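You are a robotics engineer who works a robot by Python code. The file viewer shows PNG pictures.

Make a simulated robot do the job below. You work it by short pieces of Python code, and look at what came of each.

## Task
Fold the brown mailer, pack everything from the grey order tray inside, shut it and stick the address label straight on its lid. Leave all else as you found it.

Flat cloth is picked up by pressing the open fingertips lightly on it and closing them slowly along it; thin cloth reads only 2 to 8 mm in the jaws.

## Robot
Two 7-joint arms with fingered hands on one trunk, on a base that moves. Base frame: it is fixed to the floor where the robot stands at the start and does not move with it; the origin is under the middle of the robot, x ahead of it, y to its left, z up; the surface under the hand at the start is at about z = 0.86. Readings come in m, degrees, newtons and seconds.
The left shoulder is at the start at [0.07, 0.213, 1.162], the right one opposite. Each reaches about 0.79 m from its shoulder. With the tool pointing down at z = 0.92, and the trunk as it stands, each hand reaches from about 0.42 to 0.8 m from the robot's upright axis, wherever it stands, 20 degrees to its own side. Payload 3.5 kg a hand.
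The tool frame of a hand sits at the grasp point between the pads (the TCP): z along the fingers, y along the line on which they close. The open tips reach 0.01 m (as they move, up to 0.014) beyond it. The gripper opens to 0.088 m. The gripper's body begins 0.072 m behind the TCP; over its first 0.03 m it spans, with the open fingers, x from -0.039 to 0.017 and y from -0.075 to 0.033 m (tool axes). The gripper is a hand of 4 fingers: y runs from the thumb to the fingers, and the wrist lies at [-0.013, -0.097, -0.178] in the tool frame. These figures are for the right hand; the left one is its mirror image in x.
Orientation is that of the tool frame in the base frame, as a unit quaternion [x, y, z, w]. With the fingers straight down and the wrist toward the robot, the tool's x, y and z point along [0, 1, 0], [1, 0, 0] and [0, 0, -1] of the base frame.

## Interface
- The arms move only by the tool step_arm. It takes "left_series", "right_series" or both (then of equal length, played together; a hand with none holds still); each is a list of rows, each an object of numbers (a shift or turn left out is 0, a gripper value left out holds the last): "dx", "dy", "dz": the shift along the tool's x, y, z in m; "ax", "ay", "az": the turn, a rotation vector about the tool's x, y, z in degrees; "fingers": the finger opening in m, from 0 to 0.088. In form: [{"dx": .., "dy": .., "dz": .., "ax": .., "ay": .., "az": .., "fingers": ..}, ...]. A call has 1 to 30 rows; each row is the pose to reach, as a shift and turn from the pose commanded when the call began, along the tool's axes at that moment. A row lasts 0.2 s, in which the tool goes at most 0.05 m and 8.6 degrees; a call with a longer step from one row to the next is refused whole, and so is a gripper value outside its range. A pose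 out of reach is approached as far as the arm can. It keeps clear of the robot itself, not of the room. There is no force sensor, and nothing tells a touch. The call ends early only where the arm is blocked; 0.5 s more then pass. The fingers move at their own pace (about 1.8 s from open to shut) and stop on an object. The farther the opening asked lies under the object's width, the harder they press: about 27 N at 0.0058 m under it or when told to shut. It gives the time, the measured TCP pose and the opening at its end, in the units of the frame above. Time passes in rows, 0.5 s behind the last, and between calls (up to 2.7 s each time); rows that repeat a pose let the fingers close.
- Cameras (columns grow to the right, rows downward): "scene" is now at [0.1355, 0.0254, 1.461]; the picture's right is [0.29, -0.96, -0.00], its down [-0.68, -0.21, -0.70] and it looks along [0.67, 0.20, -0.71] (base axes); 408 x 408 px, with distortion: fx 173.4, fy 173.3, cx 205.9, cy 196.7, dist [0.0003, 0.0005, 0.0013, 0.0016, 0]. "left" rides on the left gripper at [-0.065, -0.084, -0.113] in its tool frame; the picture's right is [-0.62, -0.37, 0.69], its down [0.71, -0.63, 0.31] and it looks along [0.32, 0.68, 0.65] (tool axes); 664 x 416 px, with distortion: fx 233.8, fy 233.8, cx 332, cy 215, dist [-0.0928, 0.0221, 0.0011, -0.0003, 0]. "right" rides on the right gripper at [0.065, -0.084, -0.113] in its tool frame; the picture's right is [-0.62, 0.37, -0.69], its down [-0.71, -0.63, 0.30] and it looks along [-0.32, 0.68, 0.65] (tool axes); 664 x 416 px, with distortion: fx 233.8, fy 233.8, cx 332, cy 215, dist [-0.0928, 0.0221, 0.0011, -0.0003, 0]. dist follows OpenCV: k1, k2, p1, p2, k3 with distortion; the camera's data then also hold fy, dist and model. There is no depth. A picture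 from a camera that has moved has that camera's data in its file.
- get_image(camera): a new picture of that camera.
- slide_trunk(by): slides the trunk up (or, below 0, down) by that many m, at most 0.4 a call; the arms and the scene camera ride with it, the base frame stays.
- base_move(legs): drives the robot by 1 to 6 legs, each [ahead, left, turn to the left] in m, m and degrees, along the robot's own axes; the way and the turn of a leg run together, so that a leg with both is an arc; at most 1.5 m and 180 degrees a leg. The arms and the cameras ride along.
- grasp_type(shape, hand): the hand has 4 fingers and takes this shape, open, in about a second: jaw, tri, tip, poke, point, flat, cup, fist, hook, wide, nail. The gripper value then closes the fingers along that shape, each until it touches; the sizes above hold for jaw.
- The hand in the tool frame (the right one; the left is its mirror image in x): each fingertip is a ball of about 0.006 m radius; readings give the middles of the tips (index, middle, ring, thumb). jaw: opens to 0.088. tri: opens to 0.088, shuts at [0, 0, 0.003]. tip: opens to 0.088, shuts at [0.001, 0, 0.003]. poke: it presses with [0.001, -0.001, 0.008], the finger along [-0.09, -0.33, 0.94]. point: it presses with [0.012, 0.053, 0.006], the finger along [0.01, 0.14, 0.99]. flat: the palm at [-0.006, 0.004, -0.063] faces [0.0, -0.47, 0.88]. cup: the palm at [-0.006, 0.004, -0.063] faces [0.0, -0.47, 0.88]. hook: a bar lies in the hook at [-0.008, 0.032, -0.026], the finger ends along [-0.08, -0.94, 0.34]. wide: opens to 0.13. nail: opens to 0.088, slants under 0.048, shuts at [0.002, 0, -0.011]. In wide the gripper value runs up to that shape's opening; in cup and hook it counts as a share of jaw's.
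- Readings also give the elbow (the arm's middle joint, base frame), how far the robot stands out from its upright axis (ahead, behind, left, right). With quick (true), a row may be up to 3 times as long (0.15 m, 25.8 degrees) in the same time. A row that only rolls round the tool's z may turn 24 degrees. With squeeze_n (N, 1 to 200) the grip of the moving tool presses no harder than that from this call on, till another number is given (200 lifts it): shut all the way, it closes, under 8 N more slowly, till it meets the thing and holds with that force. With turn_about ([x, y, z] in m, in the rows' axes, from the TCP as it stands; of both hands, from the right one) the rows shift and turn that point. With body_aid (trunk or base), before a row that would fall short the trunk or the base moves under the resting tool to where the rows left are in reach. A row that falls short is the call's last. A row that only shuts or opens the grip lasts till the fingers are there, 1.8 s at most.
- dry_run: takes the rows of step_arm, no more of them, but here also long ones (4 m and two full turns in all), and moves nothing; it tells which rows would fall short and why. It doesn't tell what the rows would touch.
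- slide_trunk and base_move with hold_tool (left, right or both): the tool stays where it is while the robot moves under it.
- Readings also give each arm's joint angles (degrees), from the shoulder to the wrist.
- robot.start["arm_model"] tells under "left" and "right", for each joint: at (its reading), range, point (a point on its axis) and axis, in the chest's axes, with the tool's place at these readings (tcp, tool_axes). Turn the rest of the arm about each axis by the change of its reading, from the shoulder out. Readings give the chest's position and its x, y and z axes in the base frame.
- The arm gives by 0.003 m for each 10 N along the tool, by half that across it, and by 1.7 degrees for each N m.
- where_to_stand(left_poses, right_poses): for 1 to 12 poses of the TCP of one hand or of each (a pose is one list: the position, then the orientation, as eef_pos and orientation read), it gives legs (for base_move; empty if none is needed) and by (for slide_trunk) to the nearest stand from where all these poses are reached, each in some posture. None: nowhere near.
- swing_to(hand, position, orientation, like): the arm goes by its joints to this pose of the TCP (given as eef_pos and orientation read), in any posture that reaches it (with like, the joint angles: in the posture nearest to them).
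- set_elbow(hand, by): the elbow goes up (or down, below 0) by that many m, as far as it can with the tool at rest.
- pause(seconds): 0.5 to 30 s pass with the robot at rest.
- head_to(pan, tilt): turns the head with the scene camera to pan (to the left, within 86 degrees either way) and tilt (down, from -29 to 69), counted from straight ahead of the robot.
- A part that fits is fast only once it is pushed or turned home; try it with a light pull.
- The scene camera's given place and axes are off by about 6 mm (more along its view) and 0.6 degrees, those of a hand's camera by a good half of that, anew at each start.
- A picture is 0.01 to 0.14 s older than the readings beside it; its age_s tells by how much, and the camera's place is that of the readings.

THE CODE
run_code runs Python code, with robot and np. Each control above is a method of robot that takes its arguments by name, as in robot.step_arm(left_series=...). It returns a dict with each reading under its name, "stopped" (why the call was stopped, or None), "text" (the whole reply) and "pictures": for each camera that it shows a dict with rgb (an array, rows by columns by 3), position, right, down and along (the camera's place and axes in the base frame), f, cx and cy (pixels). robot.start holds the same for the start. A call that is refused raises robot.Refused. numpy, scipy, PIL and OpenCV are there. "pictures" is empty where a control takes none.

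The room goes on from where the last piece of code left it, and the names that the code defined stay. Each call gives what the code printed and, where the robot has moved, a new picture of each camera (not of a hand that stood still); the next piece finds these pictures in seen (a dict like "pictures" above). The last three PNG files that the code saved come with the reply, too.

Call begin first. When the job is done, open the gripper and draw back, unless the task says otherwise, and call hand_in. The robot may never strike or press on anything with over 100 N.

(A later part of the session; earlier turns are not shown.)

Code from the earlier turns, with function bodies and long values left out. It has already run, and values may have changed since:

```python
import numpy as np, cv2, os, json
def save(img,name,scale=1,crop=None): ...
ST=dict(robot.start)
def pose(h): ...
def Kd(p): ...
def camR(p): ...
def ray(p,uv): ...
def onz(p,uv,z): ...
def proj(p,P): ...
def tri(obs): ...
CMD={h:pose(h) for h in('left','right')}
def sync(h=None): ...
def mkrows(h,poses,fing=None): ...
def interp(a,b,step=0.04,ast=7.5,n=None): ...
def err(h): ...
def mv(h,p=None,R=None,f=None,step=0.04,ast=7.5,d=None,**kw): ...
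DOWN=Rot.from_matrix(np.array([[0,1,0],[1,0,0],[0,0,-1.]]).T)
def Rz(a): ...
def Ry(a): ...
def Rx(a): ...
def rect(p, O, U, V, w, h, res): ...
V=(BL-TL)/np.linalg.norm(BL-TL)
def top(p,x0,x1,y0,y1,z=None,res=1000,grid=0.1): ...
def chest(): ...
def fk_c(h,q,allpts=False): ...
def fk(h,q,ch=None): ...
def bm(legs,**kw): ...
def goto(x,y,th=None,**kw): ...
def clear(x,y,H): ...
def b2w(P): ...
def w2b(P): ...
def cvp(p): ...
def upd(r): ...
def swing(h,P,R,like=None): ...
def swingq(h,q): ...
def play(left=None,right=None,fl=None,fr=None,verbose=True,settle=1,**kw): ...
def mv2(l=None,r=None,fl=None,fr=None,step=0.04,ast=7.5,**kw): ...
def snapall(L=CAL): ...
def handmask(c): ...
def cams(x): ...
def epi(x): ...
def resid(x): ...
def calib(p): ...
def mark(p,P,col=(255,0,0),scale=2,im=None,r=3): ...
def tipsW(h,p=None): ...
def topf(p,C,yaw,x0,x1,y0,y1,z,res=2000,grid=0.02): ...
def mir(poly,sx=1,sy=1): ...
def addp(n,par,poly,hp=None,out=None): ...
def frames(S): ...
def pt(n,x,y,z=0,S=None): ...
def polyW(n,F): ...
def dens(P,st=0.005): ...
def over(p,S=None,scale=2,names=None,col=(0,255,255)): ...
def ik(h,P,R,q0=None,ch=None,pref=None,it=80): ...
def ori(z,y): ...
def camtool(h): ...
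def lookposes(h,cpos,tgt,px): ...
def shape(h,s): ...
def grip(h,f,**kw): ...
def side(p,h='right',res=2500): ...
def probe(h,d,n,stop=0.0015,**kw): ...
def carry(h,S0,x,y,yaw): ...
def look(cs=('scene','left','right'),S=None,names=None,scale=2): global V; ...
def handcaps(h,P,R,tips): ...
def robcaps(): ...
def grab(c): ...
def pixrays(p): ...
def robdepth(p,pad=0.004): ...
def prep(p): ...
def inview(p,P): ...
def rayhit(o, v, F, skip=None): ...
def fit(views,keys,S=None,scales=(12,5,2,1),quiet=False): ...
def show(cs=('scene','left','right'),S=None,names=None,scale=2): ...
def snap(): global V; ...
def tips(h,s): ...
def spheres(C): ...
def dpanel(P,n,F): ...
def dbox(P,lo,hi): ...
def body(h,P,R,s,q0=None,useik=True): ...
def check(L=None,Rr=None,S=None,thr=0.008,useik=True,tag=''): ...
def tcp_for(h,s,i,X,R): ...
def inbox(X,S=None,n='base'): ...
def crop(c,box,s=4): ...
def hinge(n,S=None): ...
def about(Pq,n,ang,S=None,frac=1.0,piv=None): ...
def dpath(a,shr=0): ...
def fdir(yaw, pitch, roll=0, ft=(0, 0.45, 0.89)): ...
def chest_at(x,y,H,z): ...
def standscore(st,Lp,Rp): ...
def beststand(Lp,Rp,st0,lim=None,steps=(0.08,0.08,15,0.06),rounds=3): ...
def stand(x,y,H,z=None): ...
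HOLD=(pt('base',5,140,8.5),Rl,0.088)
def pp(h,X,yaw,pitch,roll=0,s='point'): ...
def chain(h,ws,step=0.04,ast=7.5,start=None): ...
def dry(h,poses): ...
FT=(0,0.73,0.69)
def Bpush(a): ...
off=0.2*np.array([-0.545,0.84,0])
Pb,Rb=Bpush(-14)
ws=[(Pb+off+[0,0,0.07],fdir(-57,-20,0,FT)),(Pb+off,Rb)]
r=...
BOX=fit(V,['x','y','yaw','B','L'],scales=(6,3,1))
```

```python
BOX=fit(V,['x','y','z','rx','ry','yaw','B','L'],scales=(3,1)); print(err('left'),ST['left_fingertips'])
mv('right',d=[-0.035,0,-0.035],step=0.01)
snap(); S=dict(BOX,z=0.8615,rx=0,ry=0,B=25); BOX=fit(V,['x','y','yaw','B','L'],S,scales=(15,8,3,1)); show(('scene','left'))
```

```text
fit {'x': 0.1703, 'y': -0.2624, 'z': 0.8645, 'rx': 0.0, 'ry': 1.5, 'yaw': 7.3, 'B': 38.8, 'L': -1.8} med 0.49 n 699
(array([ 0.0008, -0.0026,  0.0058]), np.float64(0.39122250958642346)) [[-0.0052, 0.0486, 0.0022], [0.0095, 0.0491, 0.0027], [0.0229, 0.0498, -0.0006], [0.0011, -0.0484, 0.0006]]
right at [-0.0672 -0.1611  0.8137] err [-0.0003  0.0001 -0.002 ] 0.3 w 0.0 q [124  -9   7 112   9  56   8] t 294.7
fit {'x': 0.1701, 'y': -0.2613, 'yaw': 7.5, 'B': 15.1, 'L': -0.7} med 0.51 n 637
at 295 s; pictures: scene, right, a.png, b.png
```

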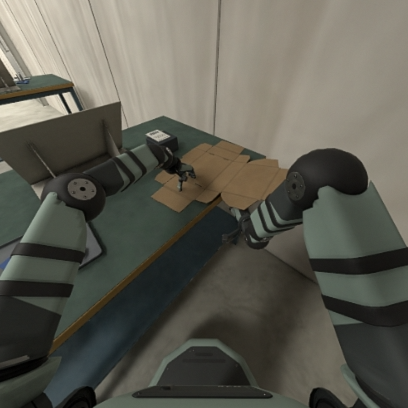

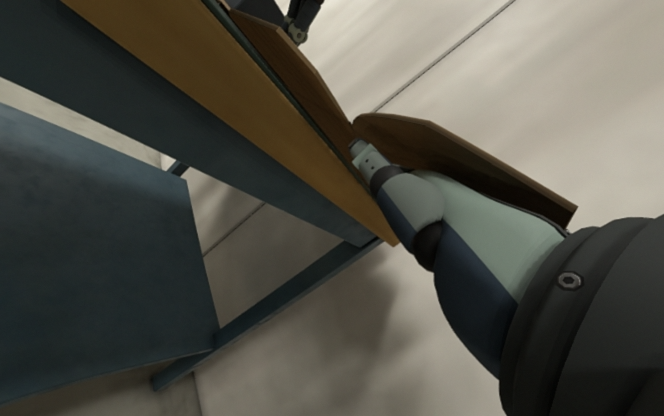

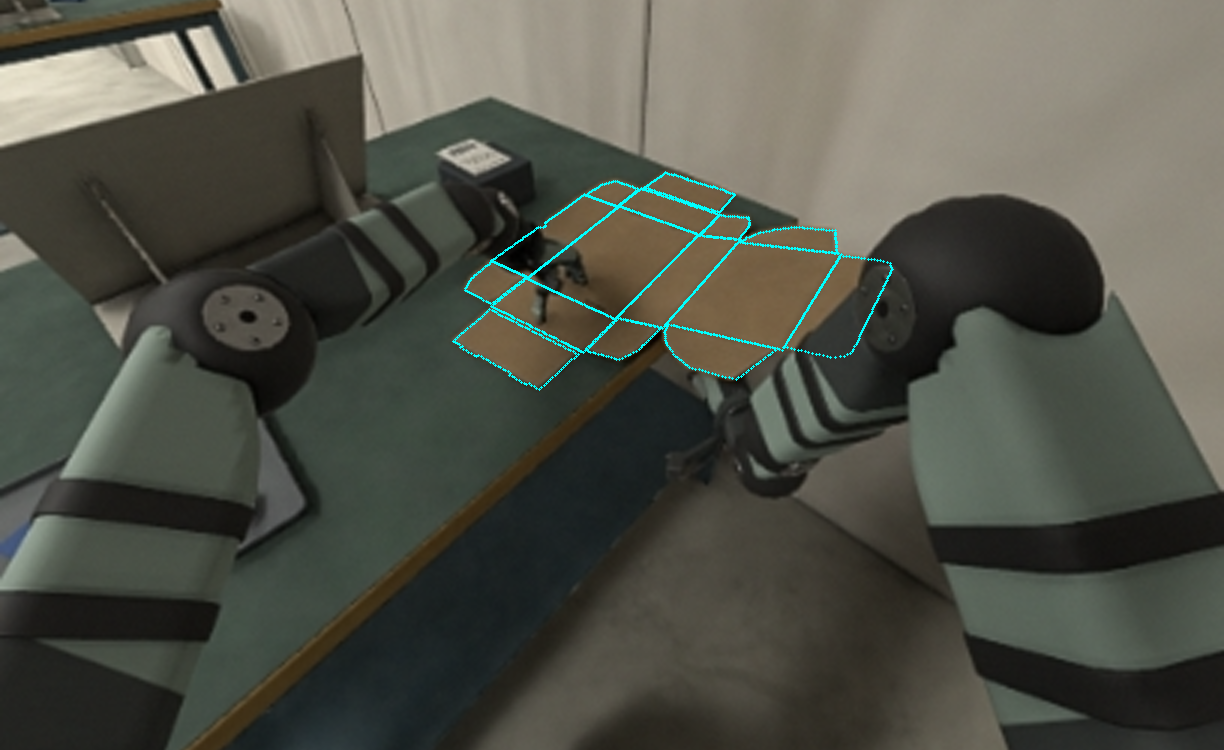

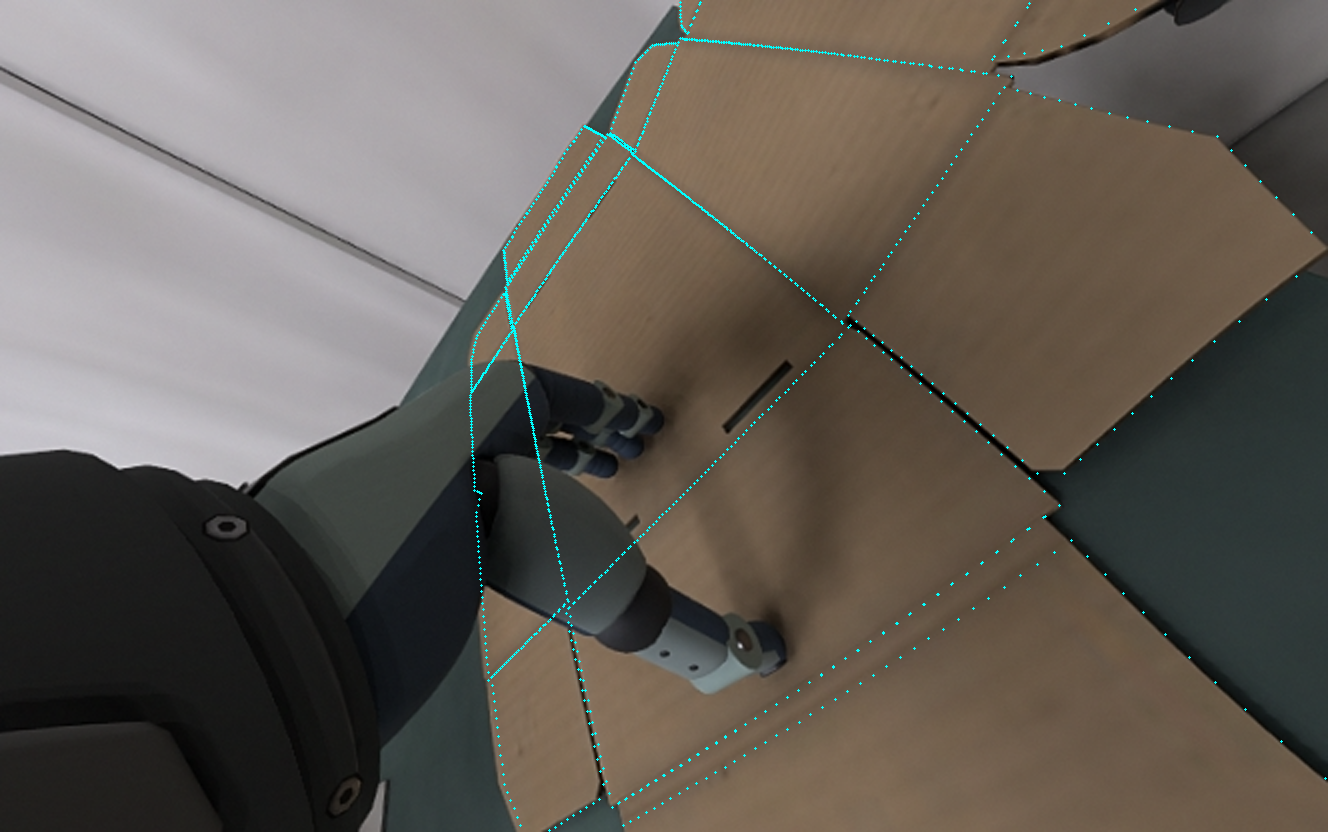

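```python
def pin(h,X,R,press=0.004,up=0.02,lift=True):
    if lift: mv(h,d=[0,0,up+0.004],verbose=False)
    X=np.array([X[0],X[1],0.8715]); mv(h,X+[0,0,up],R,settle=3,verbose=False); sync(h)
    mv(h,X-[0,0,press],R,step=0.008,settle=2)
Rl=Rz(BOX['yaw']-88)*Ry(1)*DOWN
pin('left',pt('base',-30,135),Rl,0.005)
def Bpush(a,r=125):
    S=dict(BOX,B=a); pitch=np.interp(a,[0,25,50,90,140],[6,0,-12,-30,-50]); yaw=np.interp(a,[0,90],[-60,-35])
    R=fdir(BOX['yaw']+yaw,pitch,0,FT); X=pt('B',-79.5-r,60,-10,S); return tcp_for('right','flat',1,X,R),R
for a in(15,50,70,90): check((*CMD['left'],0.088),(*Bpush(a),'flat'),dict(BOX,B=a),tag=a)
print(inbox(tipsW('right'),n='B'))
```

```text
left at [ 0.1209 -0.1309  0.8724] err [-0.0019  0.0005  0.0059] 0.9 w 0.0871 q [109   3  45  48  28 -25 -52] t 300.1
15 L q[107, 1, 44, 44, 28, -28, -53]  m24 i2-base:-6 m2-base:-6 r2-base:-3 t2-Sp:-4 i2-table:-3 m2-table:-3 r2-table:-0 t2-table:-2 | R q[111, 1, 21, 105, 34, 75, 14]  m24 i1-L:-4 i2-L:-3 m1-L:8 m2-L:-0 r1-L:5 r2-L:6 i1-Dp:-1 i2-Dp:1 | hh cam-t2:145
50 L q[107, 1, 44, 44, 28, -28, -53]  m24 i2-base:-6 m2-base:-6 r2-base:-3 t2-Sp:-4 i2-table:-3 m2-table:-3 r2-table:-0 t2-table:-2 | R q[136, -3, 8, 111, -2, 43, -5]  m20 i1-L:1 i2-L:-4 m2-L:-0 i1-Dp:7 t2-Dp:-1 | hh cam-t2:91
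70 L q[107, 1, 44, 44, 28, -28, -53]  m24 i2-base:-6 m2-base:-6 r2-base:-3 t2-Sp:-4 i2-table:-3 m2-table:-3 r2-table:-0 t2-table:-2 | R q[141, -4, 7, 103, -7, 20, -7]  m19 i2-L:-4 m2-L:-0 t2-Dp:2 | hh cam-t2:70
90 L q[107, 1, 44, 44, 28, -28, -53]  m24 i2-base:-6 m2-base:-6 r2-base:-3 t2-Sp:-4 i2-table:-3 m2-table:-3 r2-table:-0 t2-table:-2 | R q[140, -6, 7, 88, -10, -2, -7]  m17 i2-L:-3 m2-L:-0 | hh wrist2-t2:59
[[-175.7207   92.0097  -11.0288]
 [-183.8635   72.9994  -13.4785]
 [-203.2024   67.4314  -19.4136]
 [-180.6722  138.4579  -16.4937]]
at 300 s; pictures: scene, left
```

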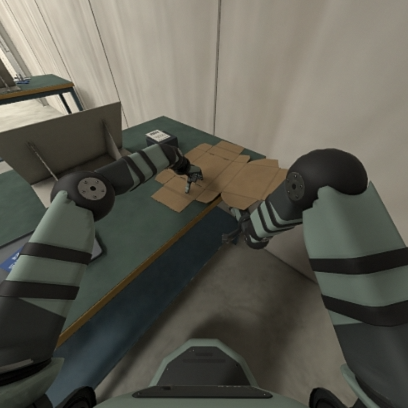

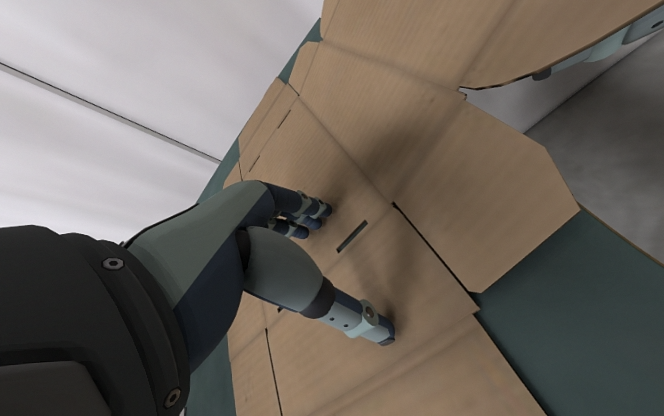

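```python
def Bpush(a,r=125):
    S=dict(BOX,B=a); pitch=np.interp(a,[0,25,50,90,140],[6,0,-12,-30,-50]); yaw=np.interp(a,[0,90],[-58,-32])
    R=fdir(BOX['yaw']+yaw,pitch,-10,FT); X=pt('B',-79.5-r,60,-12,S); return tcp_for('right','flat',1,X,R),R
play(right=chain('right',[Bpush(10)],0.02)+[Bpush(a) for a in np.arange(14,93,4)])
snap(); S=fit(V,['x','y','yaw','B','L'],dict(BOX,B=85,L=5),scales=(10,5,2,1)); print(err('left'))
play(right=[Bpush(a) for a in np.arange(88,42,-5)])
snap(); BOX=fit(V,['x','y','yaw','B','L'],dict(S,B=S['B']-28,L=0),scales=(15,8,3,1)); show(('scene','left')); print(inbox(tipsW('right'),n='L'))
```

```text
right at [-0.0058 -0.1836  0.9502] err [-0.0015 -0.     -0.0023] 0.4 w 0.0805 q [140  -1  10  89  -7  -1 -24] t 305.8
fit {'x': 0.1713, 'y': -0.2628, 'yaw': 7.7, 'B': 87.7, 'L': 2.4} med 0.33 n 844
(array([-0.0019,  0.0003,  0.0056]), np.float64(0.874024883655266))
right at [-0.0688 -0.1884  0.8761] err [-0.0011  0.0007 -0.0006] 0.3 w 0.0 q [132   2   8 113  -4  52 -22] t 308.2
fit {'x': 0.173, 'y': -0.2627, 'yaw': 8.1, 'B': 44.5, 'L': 0.9} med 0.62 n 803
[[-201.5008   83.8741  -13.1446]
 [-208.6748   64.2476  -16.0427]
 [-223.2098   56.1836  -28.126 ]
 [-201.3169  127.4687  -28.2841]]
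at 308 s; pictures: scene, right, a.png, b.png
```

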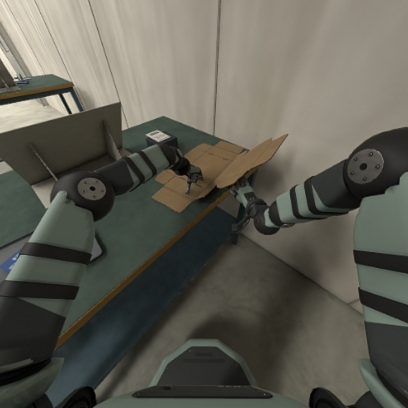

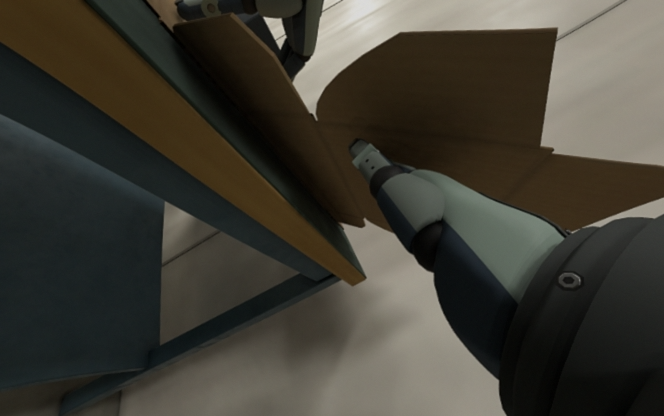

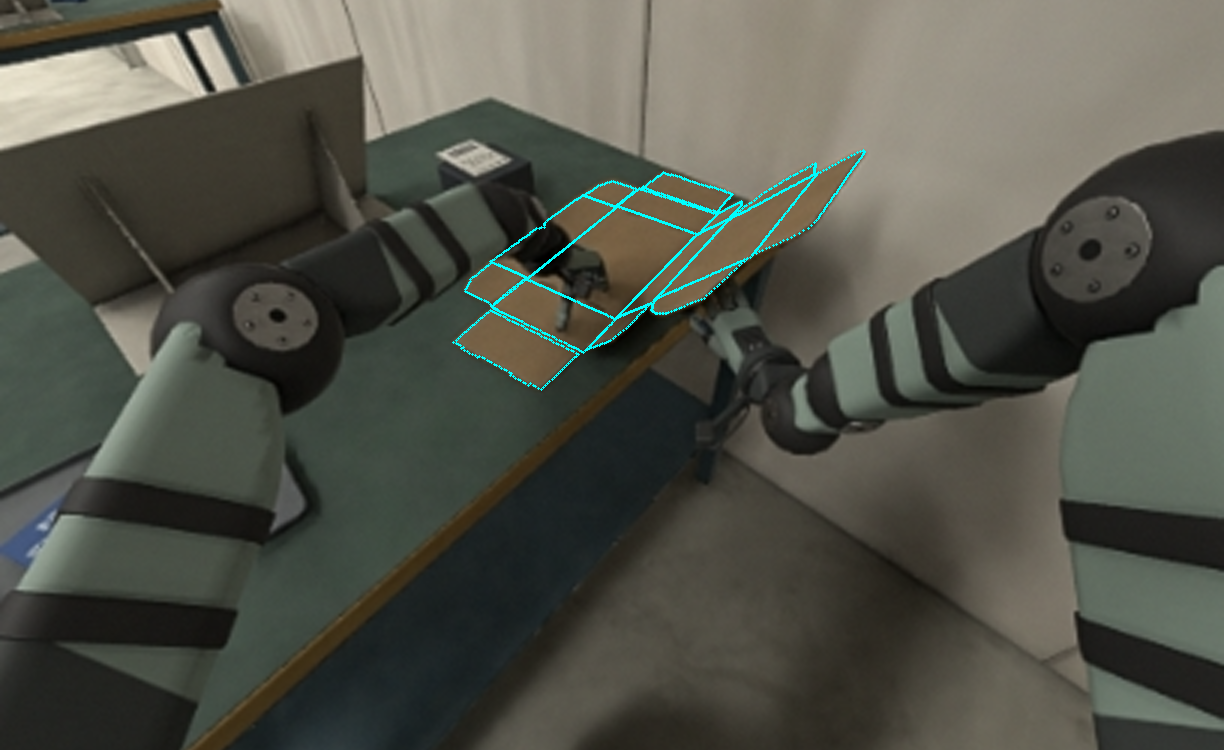

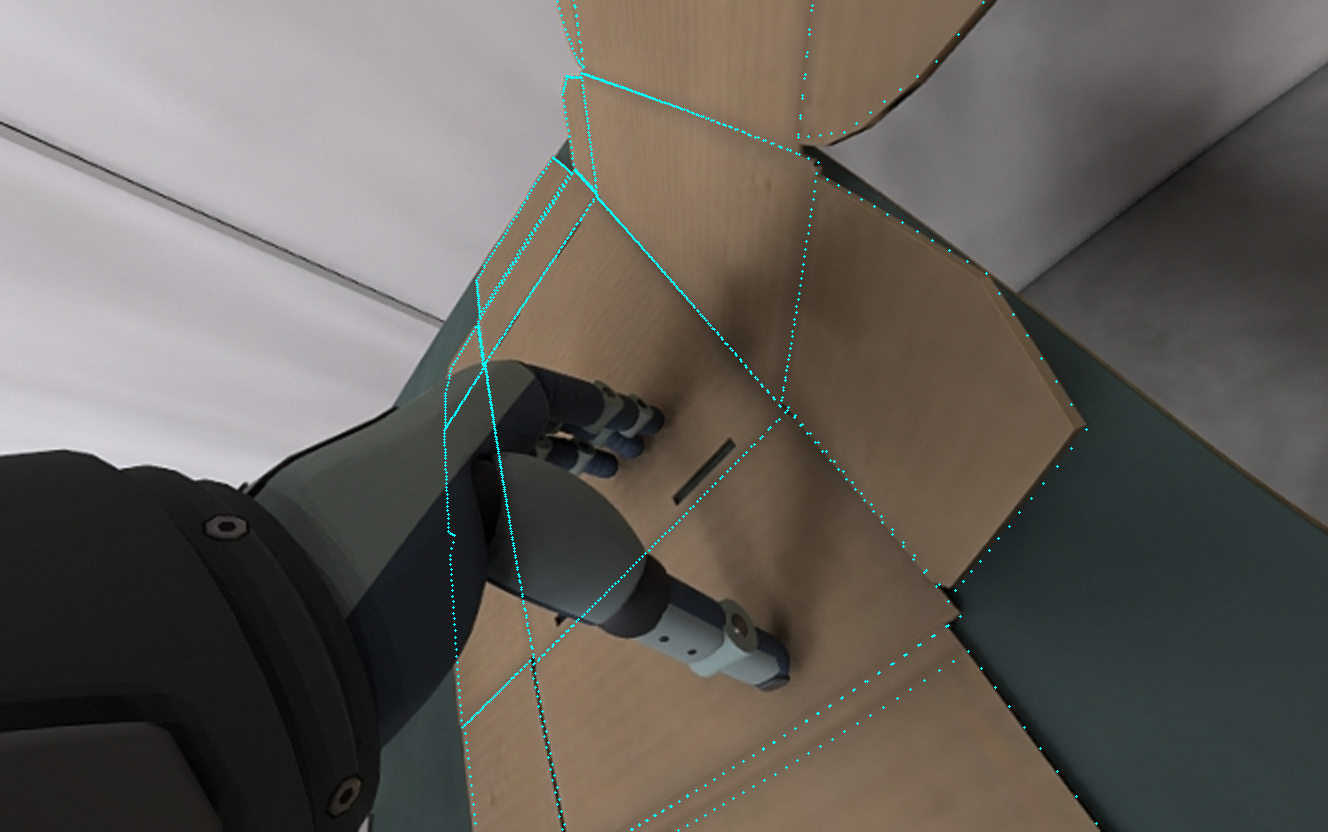

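```python
play(right=[Bpush(a) for a in np.arange(40,19,-5)])
for w in (0,5,15):
    if w: upd(robot.pause(seconds=w))
    snap(); BOX=fit(V,['x','y','yaw','B','L'],scales=(8,3,1)); print(ST['clock'])
print(inbox(tipsW('right'),n='L'))
```

```text
right at [-0.0736 -0.1986  0.8212] err [ 0.0011 -0.0005 -0.0005] 0.4 w 0.0 q [116   4  12 108   1  74 -23] t 309.7
fit {'x': 0.173, 'y': -0.2626, 'yaw': 8.0, 'B': 44.0, 'L': 1.2} med 0.74 n 785
309.7
fit {'x': 0.173, 'y': -0.2627, 'yaw': 8.0, 'B': 44.3, 'L': 0.7} med 0.7 n 782
314.7
fit {'x': 0.173, 'y': -0.2627, 'yaw': 8.0, 'B': 44.1, 'L': 0.9} med 0.7 n 782
329.7
[[-179.9448   78.1452  -56.5946]
 [-190.0042   59.9246  -60.0411]
 [-204.3615   54.0713  -73.5284]
 [-170.7953  120.6453  -72.0788]]
at 330 s; pictures: scene, right
```

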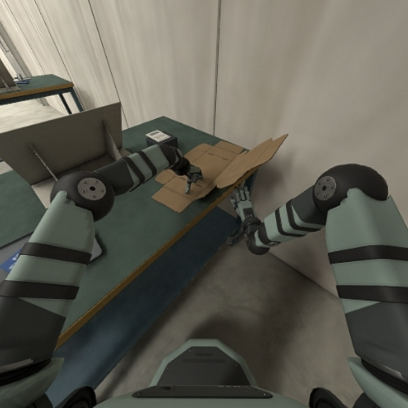

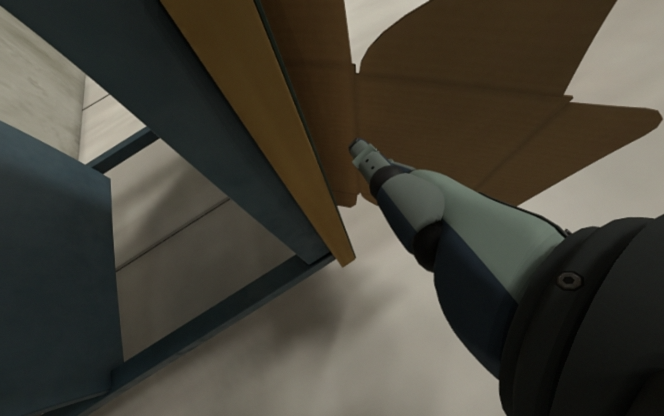

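```python
mv('left',d=[0,0,0.025],f=0.05,verbose=False)
Rl=Rz(BOX['yaw']-88)*Ry(0)*DOWN
pin('left',pt('base',-20,243),Rl,0.005,lift=False)
def Bpush(a,r=125):
    S=dict(BOX,B=a); pitch=np.interp(a,[0,25,50,90,140,170],[6,0,-12,-30,-48,-55]); yaw=np.interp(a,[0,90],[-58,-32])
    R=fdir(BOX['yaw']+yaw,pitch,-10,FT); X=pt('B',-79.5-r,60,-12,S); return tcp_for('right','flat',1,X,R),R
for a in(90,110,130,150): check((*CMD['left'],0.05),(*Bpush(a),'flat'),dict(BOX,B=a),tag=a)
print(dry('right',[Bpush(a) for a in range(30,151,10)]))
```

```text
left at [ 0.1188 -0.0283  0.8716] err [-0.0005 -0.0034  0.0051] 0.8 w 0.0488 q [120  24  47  86  30  -8 -52] t 334.4
90 L q[119, 24, 47, 85, 29, -8, -53]  m47 i2-Sp:4 m2-Sp:4 r2-Sp:5 i2-Rp:-3 m2-Rp:-2 r2-Rp:-0 i2-Ip:-5 m2-Ip:-5 r2-Ip:-2 t2-Ip:-5 i2-table:-2 m2-table:-2 r2-table:1 t2-table:-2 | R q[138, 1, 13, 86, -4, -4, -27]  m24 i2-L:3 m2-L:3 | hh pi-t2:121
110 L q[119, 24, 47, 85, 29, -8, -53]  m47 i2-Sp:4 m2-Sp:4 r2-Sp:5 i2-Rp:-3 m2-Rp:-2 r2-Rp:-0 i2-Ip:-5 m2-Ip:-5 r2-Ip:-2 t2-Ip:-5 i2-table:-2 m2-table:-2 r2-table:1 t2-table:-2 | R q[130, -1, 23, 69, 8, -20, -30]  m22 i2-L:3 m2-L:3 | hh pi-t2:102
130 L q[119, 24, 47, 85, 29, -8, -53]  m47 i2-Sp:4 m2-Sp:4 r2-Sp:5 i2-Rp:-3 m2-Rp:-2 r2-Rp:-0 i2-Ip:-5 m2-Ip:-5 r2-Ip:-2 t2-Ip:-5 i2-table:-2 m2-table:-2 r2-table:1 t2-table:-2 | R q[119, -10, 25, 42, 17, -39, -35]  m13 i2-L:4 m2-L:3 | hh pi-t2:90
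150 L q[119, 24, 47, 85, 29, -8, -53]  m47 i1-eBp:4 i2-eBp:2 i2-Sp:4 m2-Sp:4 r2-Sp:5 i2-Rp:-3 m2-Rp:-2 r2-Rp:-0 i2-Ip:-5 m2-Ip:-5 r2-Ip:-2 t2-Ip:-5 i2-table:-2 m2-table:-2 r2-table:1 t2-table:-2 | R q[98, -18, 5, 4, 0, -62, -17] UNREACH 0.018 m2 i2-L:6 m2-L:3 | hh r1-t2:79
right hand would fall short: row 13 (row 13: the arm is stretched; short by 0.015 m and 2.0 degrees; no clear posture reaches the last pose from here; it does with the base 0.1 m ahead and 0.0 to the left; it does with the tool turned by [5.0, 29.0, 3.0] degrees about the base axes; with body_aid the robot looks for a place from which the rows are in reach)
at 334 s; pictures: scene, left
```

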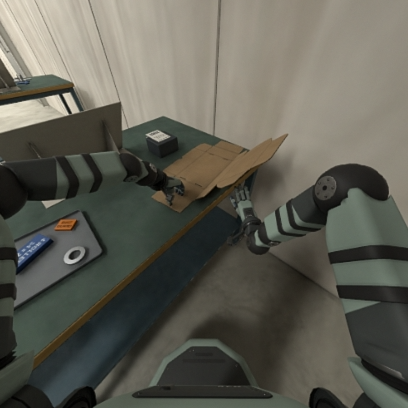

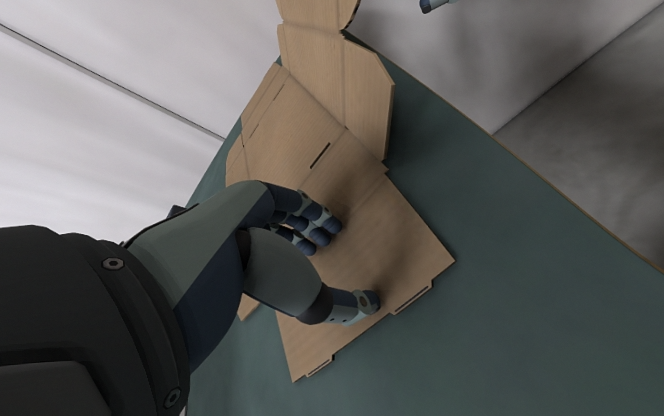

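```python
def Bpush(a,r=125):
    S=dict(BOX,B=a); pitch=np.interp(a,[0,25,50,90,140,170],[6,0,-12,-25,-35,-35]); yaw=np.interp(a,[0,90],[-58,-32])
    R=fdir(BOX['yaw']+yaw,pitch,-10,FT); X=pt('B',-79.5-np.interp(a,[100,150],[r,100]),60,-12,S); return tcp_for('right','flat',1,X,R),R
play(right=chain('right',[Bpush(36)],0.02)+[Bpush(a) for a in np.arange(40,137,4)])
snap(); S=fit(V,['x','y','yaw','B','L'],dict(BOX,B=130,L=3),scales=(10,5,2,1)); print(err('left')); show(('scene',),S); os.rename('a.png','c.png')
play(right=[Bpush(a) for a in np.arange(130,54,-5)])
snap(); BOX=fit(V,['x','y','yaw','B','L'],dict(S,B=S['B']-50,L=0),scales=(20,10,3,1)); show(('scene','left')); print(inbox(tipsW('right'),n='L'))
```

```text
right at [ 0.0758 -0.1748  0.9168] err [ 0.0001 -0.0003  0.0002] 0.7 w 0.0807 q [125 -11  11  64  -3 -14 -18] t 340.5
fit {'x': 0.1737, 'y': -0.2639, 'yaw': 8.5, 'B': 132.2, 'L': 2.5} med 0.42 n 855
(array([ 0.0011, -0.0047,  0.0061]), np.float64(0.5036226425346861))
right at [-0.0542 -0.1895  0.9009] err [-0.0002  0.0012 -0.0006] 0.2 w 0.0807 q [137   1   7 109  -8  38 -24] t 344.2
fit {'x': 0.1725, 'y': -0.2638, 'yaw': 8.3, 'B': 87.7, 'L': 0.2} med 0.37 n 1008
[[-176.6785   83.2615  -72.0854]
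 [-180.7075   61.9517  -75.635 ]
 [-184.2593   52.8488  -94.3837]
 [-171.8766  125.8247  -85.3237]]
at 344 s; pictures: scene, right, c.png, a.png, b.png
```

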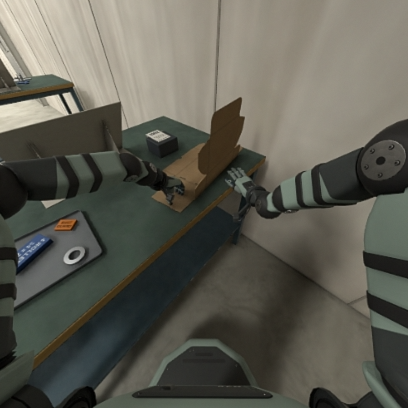

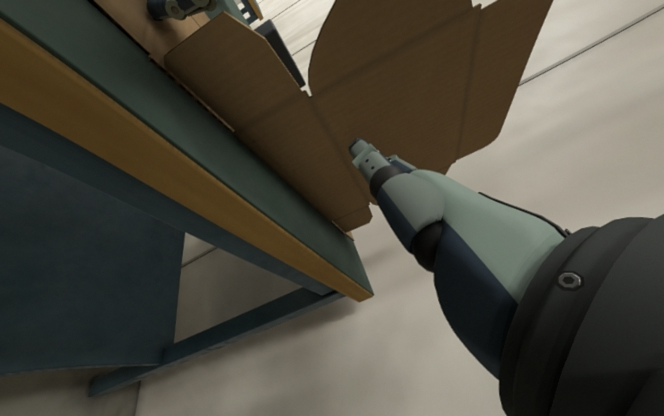

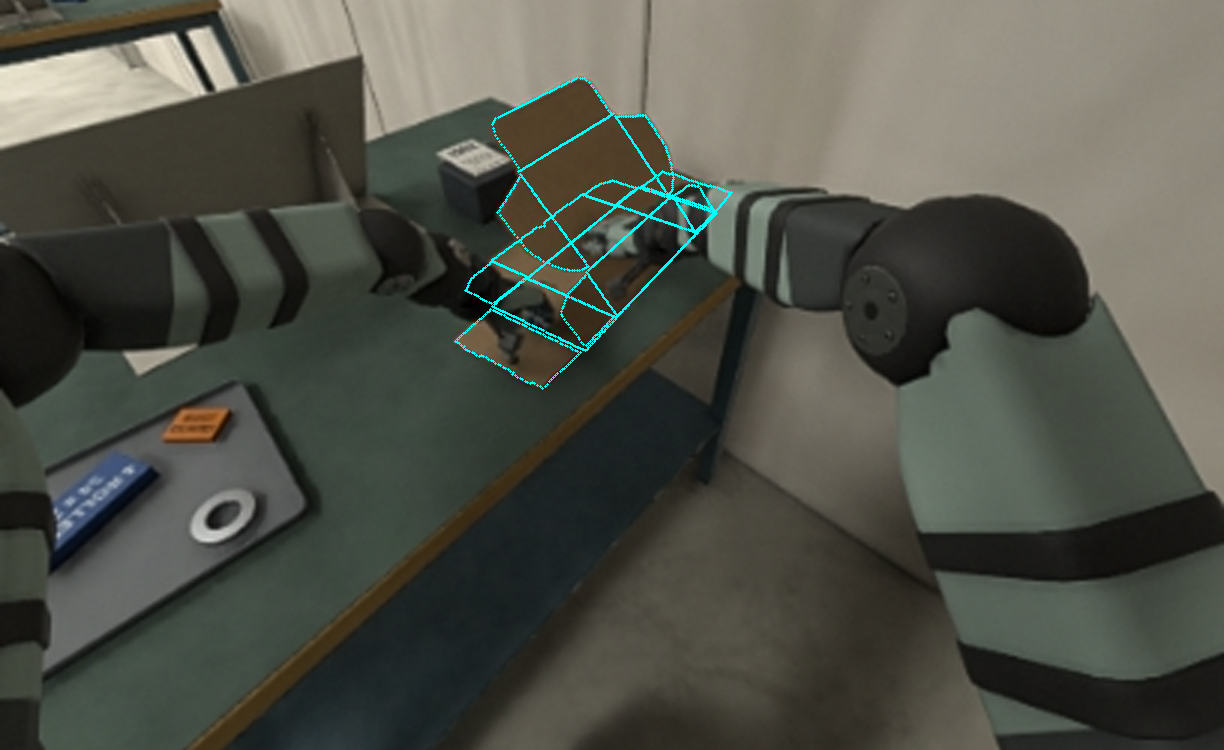

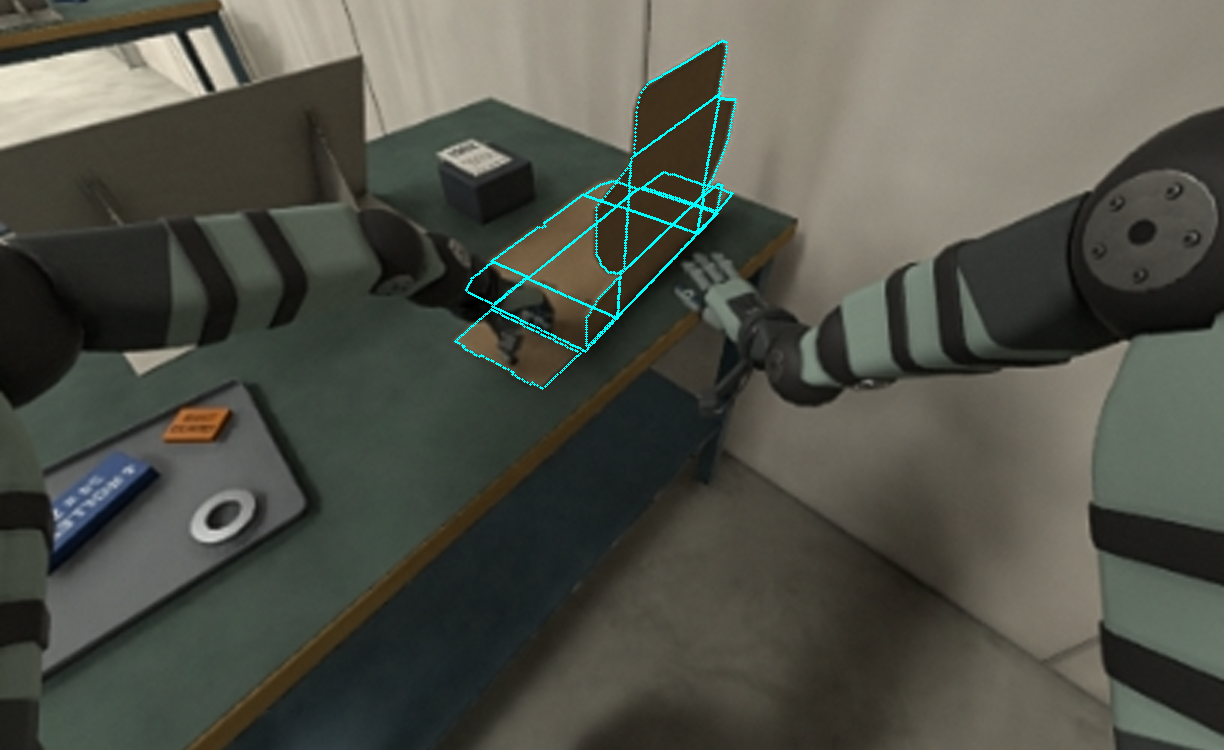

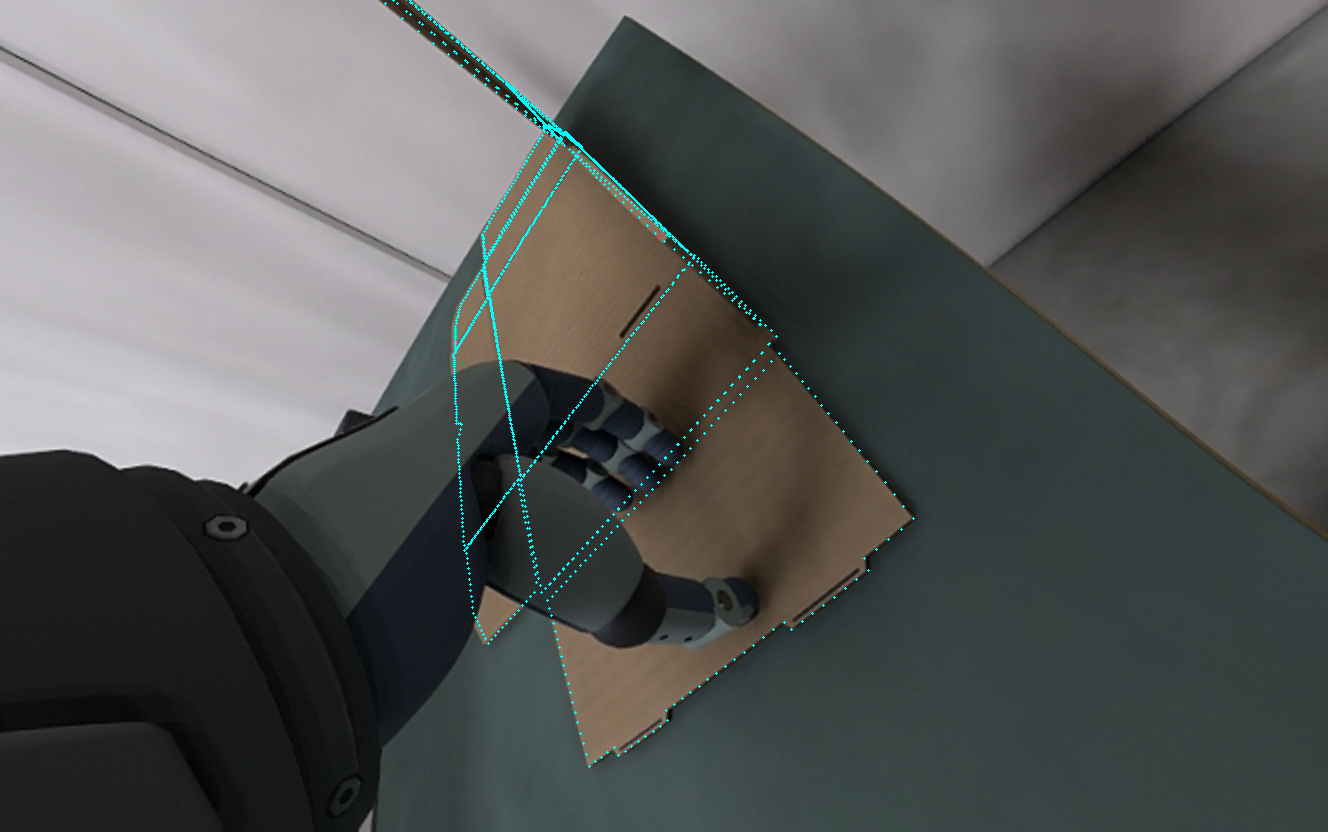

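```python
play(right=[Bpush(a) for a in list(np.arange(62,134,7))+[135,137,139]])
snap(); S=fit(V,['x','y','yaw','B','L'],dict(BOX,B=135,L=3),scales=(5,2,1))
play(right=[Bpush(a) for a in np.arange(133,60,-6)])
snap(); BOX=fit(V,['x','y','yaw','B','L'],dict(S,B=90,L=0),scales=(5,3,1))
```

```text
right at [ 0.0782 -0.1762  0.9111] err [ 0.0006 -0.0008 -0.0017] 0.3 w 0.0807 q [124 -11  11  62  -4 -15 -18] t 347.5
fit {'x': 0.1744, 'y': -0.2632, 'yaw': 8.5, 'B': 133.9, 'L': 3.7} med 0.46 n 827
right at [-0.0487 -0.1913  0.9111] err [-0.0017  0.0008 -0.0007] 0.3 w 0.0001 q [138   1   6 107  -9  32 -25] t 350.8
fit {'x': 0.1742, 'y': -0.2642, 'yaw': 8.4, 'B': 96.5, 'L': 0.5} med 0.36 n 991
at 351 s; pictures: scene, right, left
```

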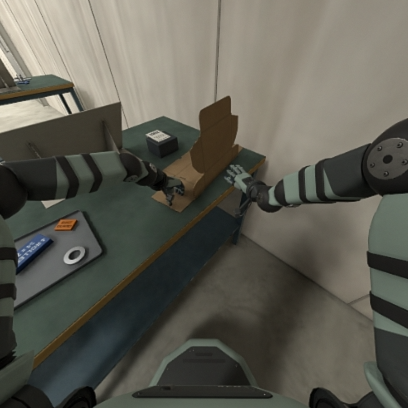

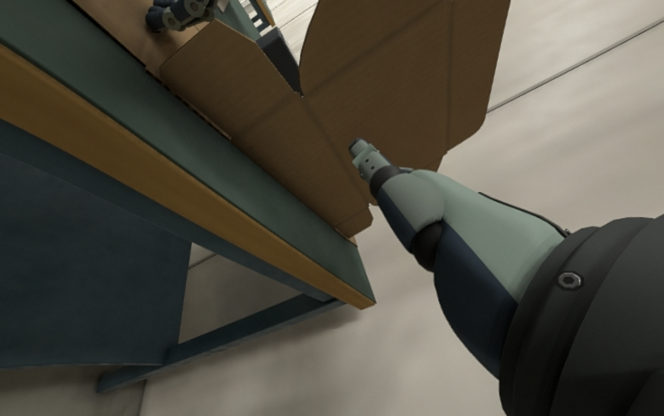

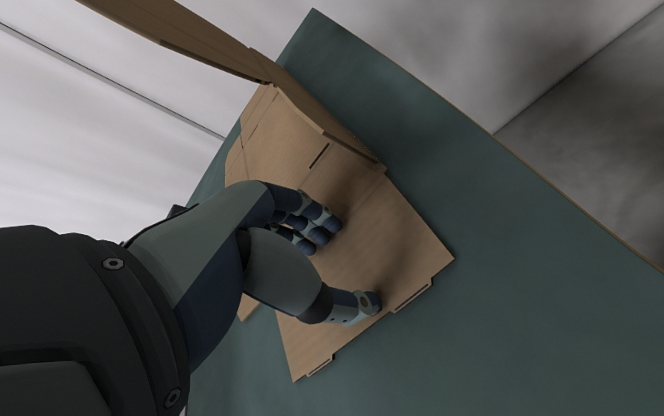

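```python
mv2((CMD['left'][0]+[0,0.0,0.04],None),(CMD['right'][0]+[-0.06,0.02,0.02],None),fl=0.05,verbose=False); sync()
mv2(([0.05,0.15,1.02],Rz(-45)*DOWN),([-0.20,-0.10,1.03],Rz(-45)*DOWN)); sync()
shape('right','jaw')
snap(); BOX=fit(V,['x','y','yaw','B','L'],scales=(5,3,1))
G=pt('T',-362,0,-1); print(G)
def carrypath(hy0,sgn,n=8):
    out=[]; yaw1=180 if sgn>0 else -180
    for t in np.linspace(0,1,n):
        yaw=BOX['yaw']+(yaw1-BOX['yaw'])*t; c=np.array([0.17,-0.26,0])+(np.array([0.10,-0.05,0])-[0.17,-0.26,0])*min(1,t*4)
        P=c+Rz(yaw).apply([-0.045,0,0])+[0,0,G[2]+0.08]; out.append((P,Rz(yaw+hy0)*DOWN))
    return out
for h in('left','right'):
    for hy0 in(0,180):
        for sgn in(1,-1):
            ps=carrypath(hy0,sgn); res=[]
            for st in [(-0.33,0.2,-45,1.26),(-0.32,0.0,-20,1.26),(-0.32,0.0,0,1.26),(-0.3,-0.15,15,1.26)]:
                res.append(round(standscore(st,ps if h=='left' else [],ps if h=='right' else [])))
            print(h,hy0,sgn,res)
```

```text
left at [0.0524 0.1493 1.0188] err [ 0.0024 -0.0007 -0.0012] 0.6 w 0.0493 q [158  38  55 128  66 -10  -2] t 354.4
right at [-0.2015 -0.1004  1.0346] err [-0.0015 -0.0004  0.0046] 0.2 w 0.0001 q [170  28  33 123  41 -16 -11] t 354.4
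fit {'x': 0.1756, 'y': -0.2645, 'yaw': 8.6, 'B': 95.3, 'L': 1.8} med 0.27 n 1071
[ 0.1285 -0.2716  1.1422]
left 0 1 [-220, -59, -241, -86]
left 0 -1 [-220, -59, -241, -86]
left 180 1 [-197, -77, -277, -282]
left 180 -1 [-197, -77, -277, -282]
right 0 1 [-112, -106, -4, 5]
right 0 -1 [-105, -167, -213, -35]
right 180 1 [-316, -41, -64, -85]
right 180 -1 [-316, -74, -279, 6]
at 355 s; pictures: scene, right, left
```

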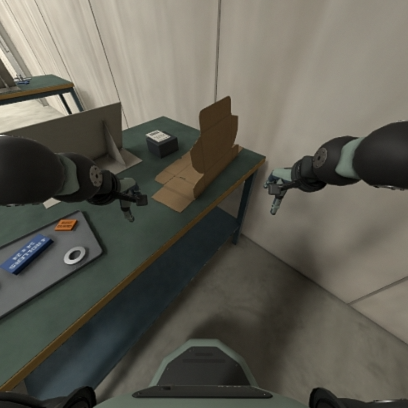

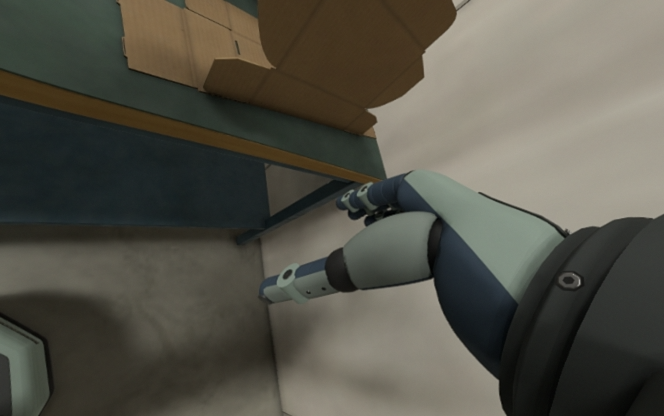

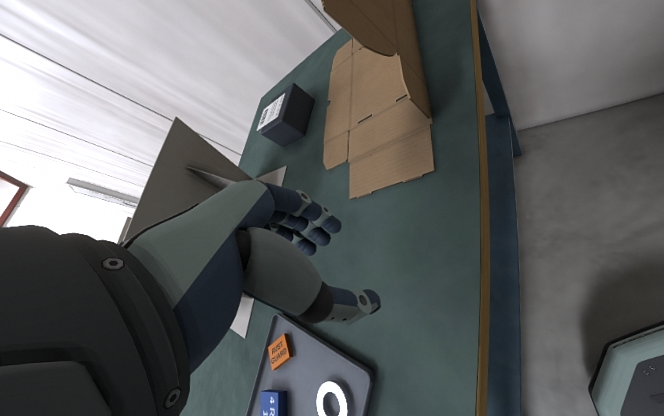

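```python
stand(-0.37,0.36,-49,1.268)
bm([[0,0,49]]); goto(-0.36,0.0,0)
print(pose('left')[0],pose('right')[0])
mv('left',[0.10,0.33,1.08],Rz(-25)*DOWN)
upd(robot.head_to(pan=-10,tilt=48))
snap(); BOX=fit(V,['x','y','yaw','B','L','T'],scales=(5,3,1)); show(('scene',))
G=pt('T',-355,0,-1); Rg=Rz(BOX['yaw'])*Ry(5)*DOWN; print(G)
path=[(G+[0,0,0.06],Rg),(G,Rg),(G+[0,0,0.08],Rg),(np.array([0.075,-0.06,G[2]+0.08]),Rg),(np.array([0.12,-0.10,G[2]+0.08]),Rz(90-BOX['yaw'])*Rg)]
for w in path: check(None,(*w,0.04))
print(dry('right',path))
```

```text
base [np.float64(-0.3677), np.float64(0.3601), -49.5] None [] [0.521, 0.265, 0.451, 0.415] 359.3
chest [-0.3668  0.3561  1.2657]
base [np.float64(-0.3644), np.float64(0.3577), -0.1] None [] [0.522, 0.265, 0.453, 0.414] 361.8
base [np.float64(-0.3652), np.float64(-0.0016), -0.7] None [] [0.522, 0.265, 0.45, 0.417] 364.8
[0.0722 0.1698 1.2276] [ 0.0902 -0.1879  1.2411]
left at [0.0981 0.3305 1.0791] err [-0.0019  0.0005 -0.0009] 0.3 w 0.0493 q [149  78  34 116  51  -3 -77] t 367.1
fit {'x': 0.1752, 'y': -0.2652, 'yaw': 8.5, 'B': 88.7, 'L': 12.4, 'T': -5.8} med 0.28 n 781
[ 0.1278 -0.2723  1.1339]
 R q[159, 41, 27, 111, 43, -16, -37]  m11 
 R q[153, 42, 23, 115, 37, -7, -36]  m17 
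 R q[161, 40, 29, 109, 45, -20, -37]  m9 
 R q[156, 16, 53, 117, 47, -17, 0]  m14 
 R q[144, 23, 36, 91, 11, -56, -83]  m26 
every row is in reach
at 368 s; pictures: scene, right, left, a.png
```

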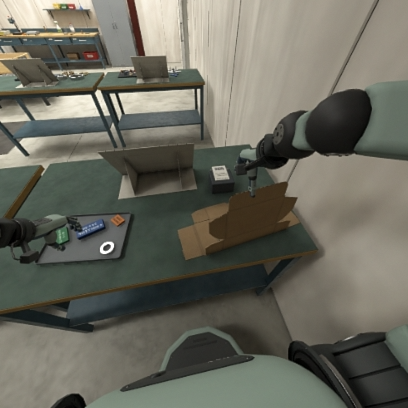

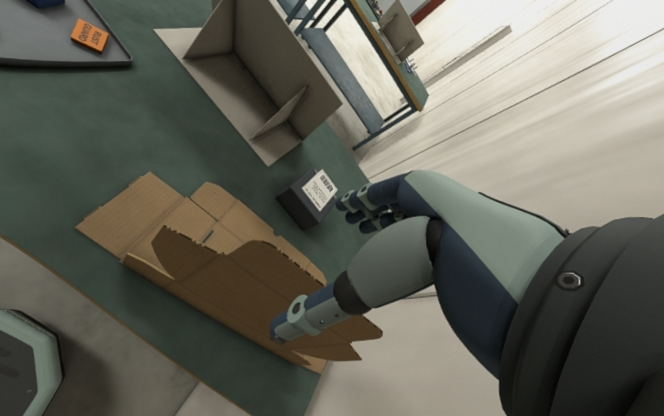

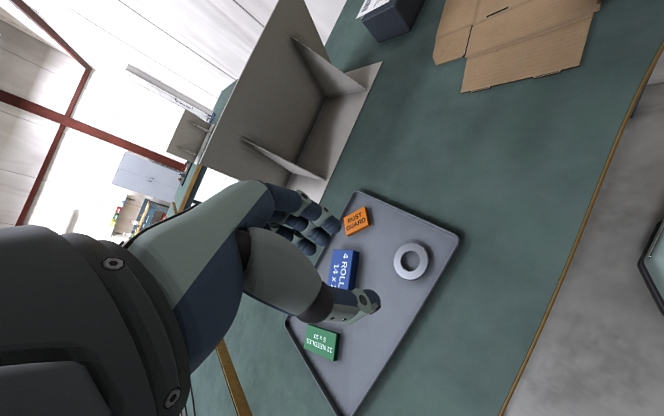

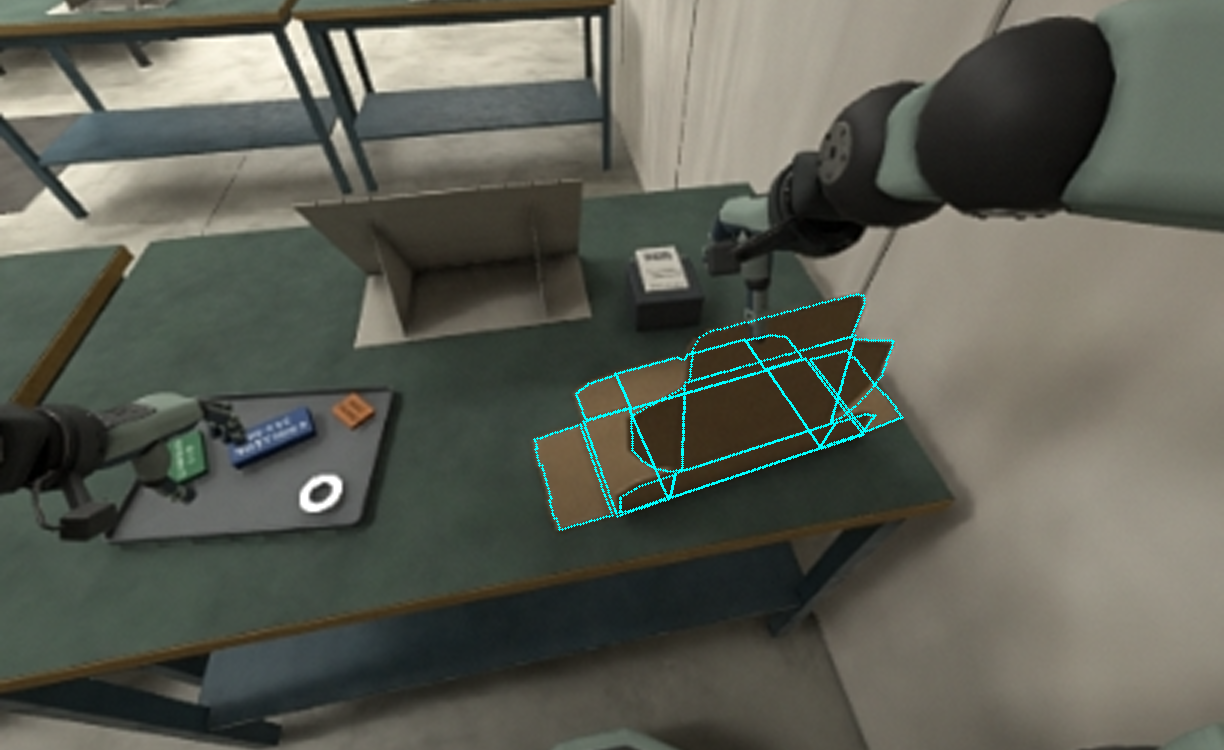

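```python
BOX.update(B=96,L=1,T=0); G=pt('T',-352,0,-1)
mv('right',G+[0,0,0.06],Rg,f=0.05,settle=2); sync('right')
mv('right',G,Rg,step=0.02,settle=2)
grip('right',0.0); print(ST['right_fingertips'])
mv('right',d=[0,0,0.03],step=0.008,settle=3)
snap(); S=fit(V,['x','y','z','rx','ry','yaw','B'],dict(BOX,z=0.877,ry=8),scales=(10,5,3,1)); show(('scene','right'),S)
```

```text
right at [ 0.126  -0.2713  1.1934] err [-0.0011  0.0011  0.0012] 0.2 w 0.0503 q [160  41  28 112  44 -16 -36] t 370.4
right at [ 0.1266 -0.2721  1.1335] err [-0.0006  0.0003  0.0013] 0.3 w 0.0503 q [153  44  26 116  40  -6 -37] t 371.8
right at [ 0.1269 -0.2717  1.1335] err [-0.0003  0.0007  0.0013] 0.3 w 0.0 q [153  44  26 116  40  -6 -37] t 374.3
[[0.0058, 0.0017, 0.0028], [-0.009, 0.002, 0.004], [-0.0235, 0.0009, -0.0002], [0.0009, -0.0065, 0.0016]]
right at [ 0.1265 -0.272   1.1616] err [-0.0007  0.0004 -0.0006] 0.2 w 0.0 q [156  43  27 114  42 -11 -36] t 376.0
fit {'x': 0.1748, 'y': -0.2741, 'z': 0.8824, 'rx': -0.7, 'ry': 7.4, 'yaw': -1.8, 'B': 87.4} med 0.43 n 790
at 376 s; pictures: scene, right, a.png, b.png
```

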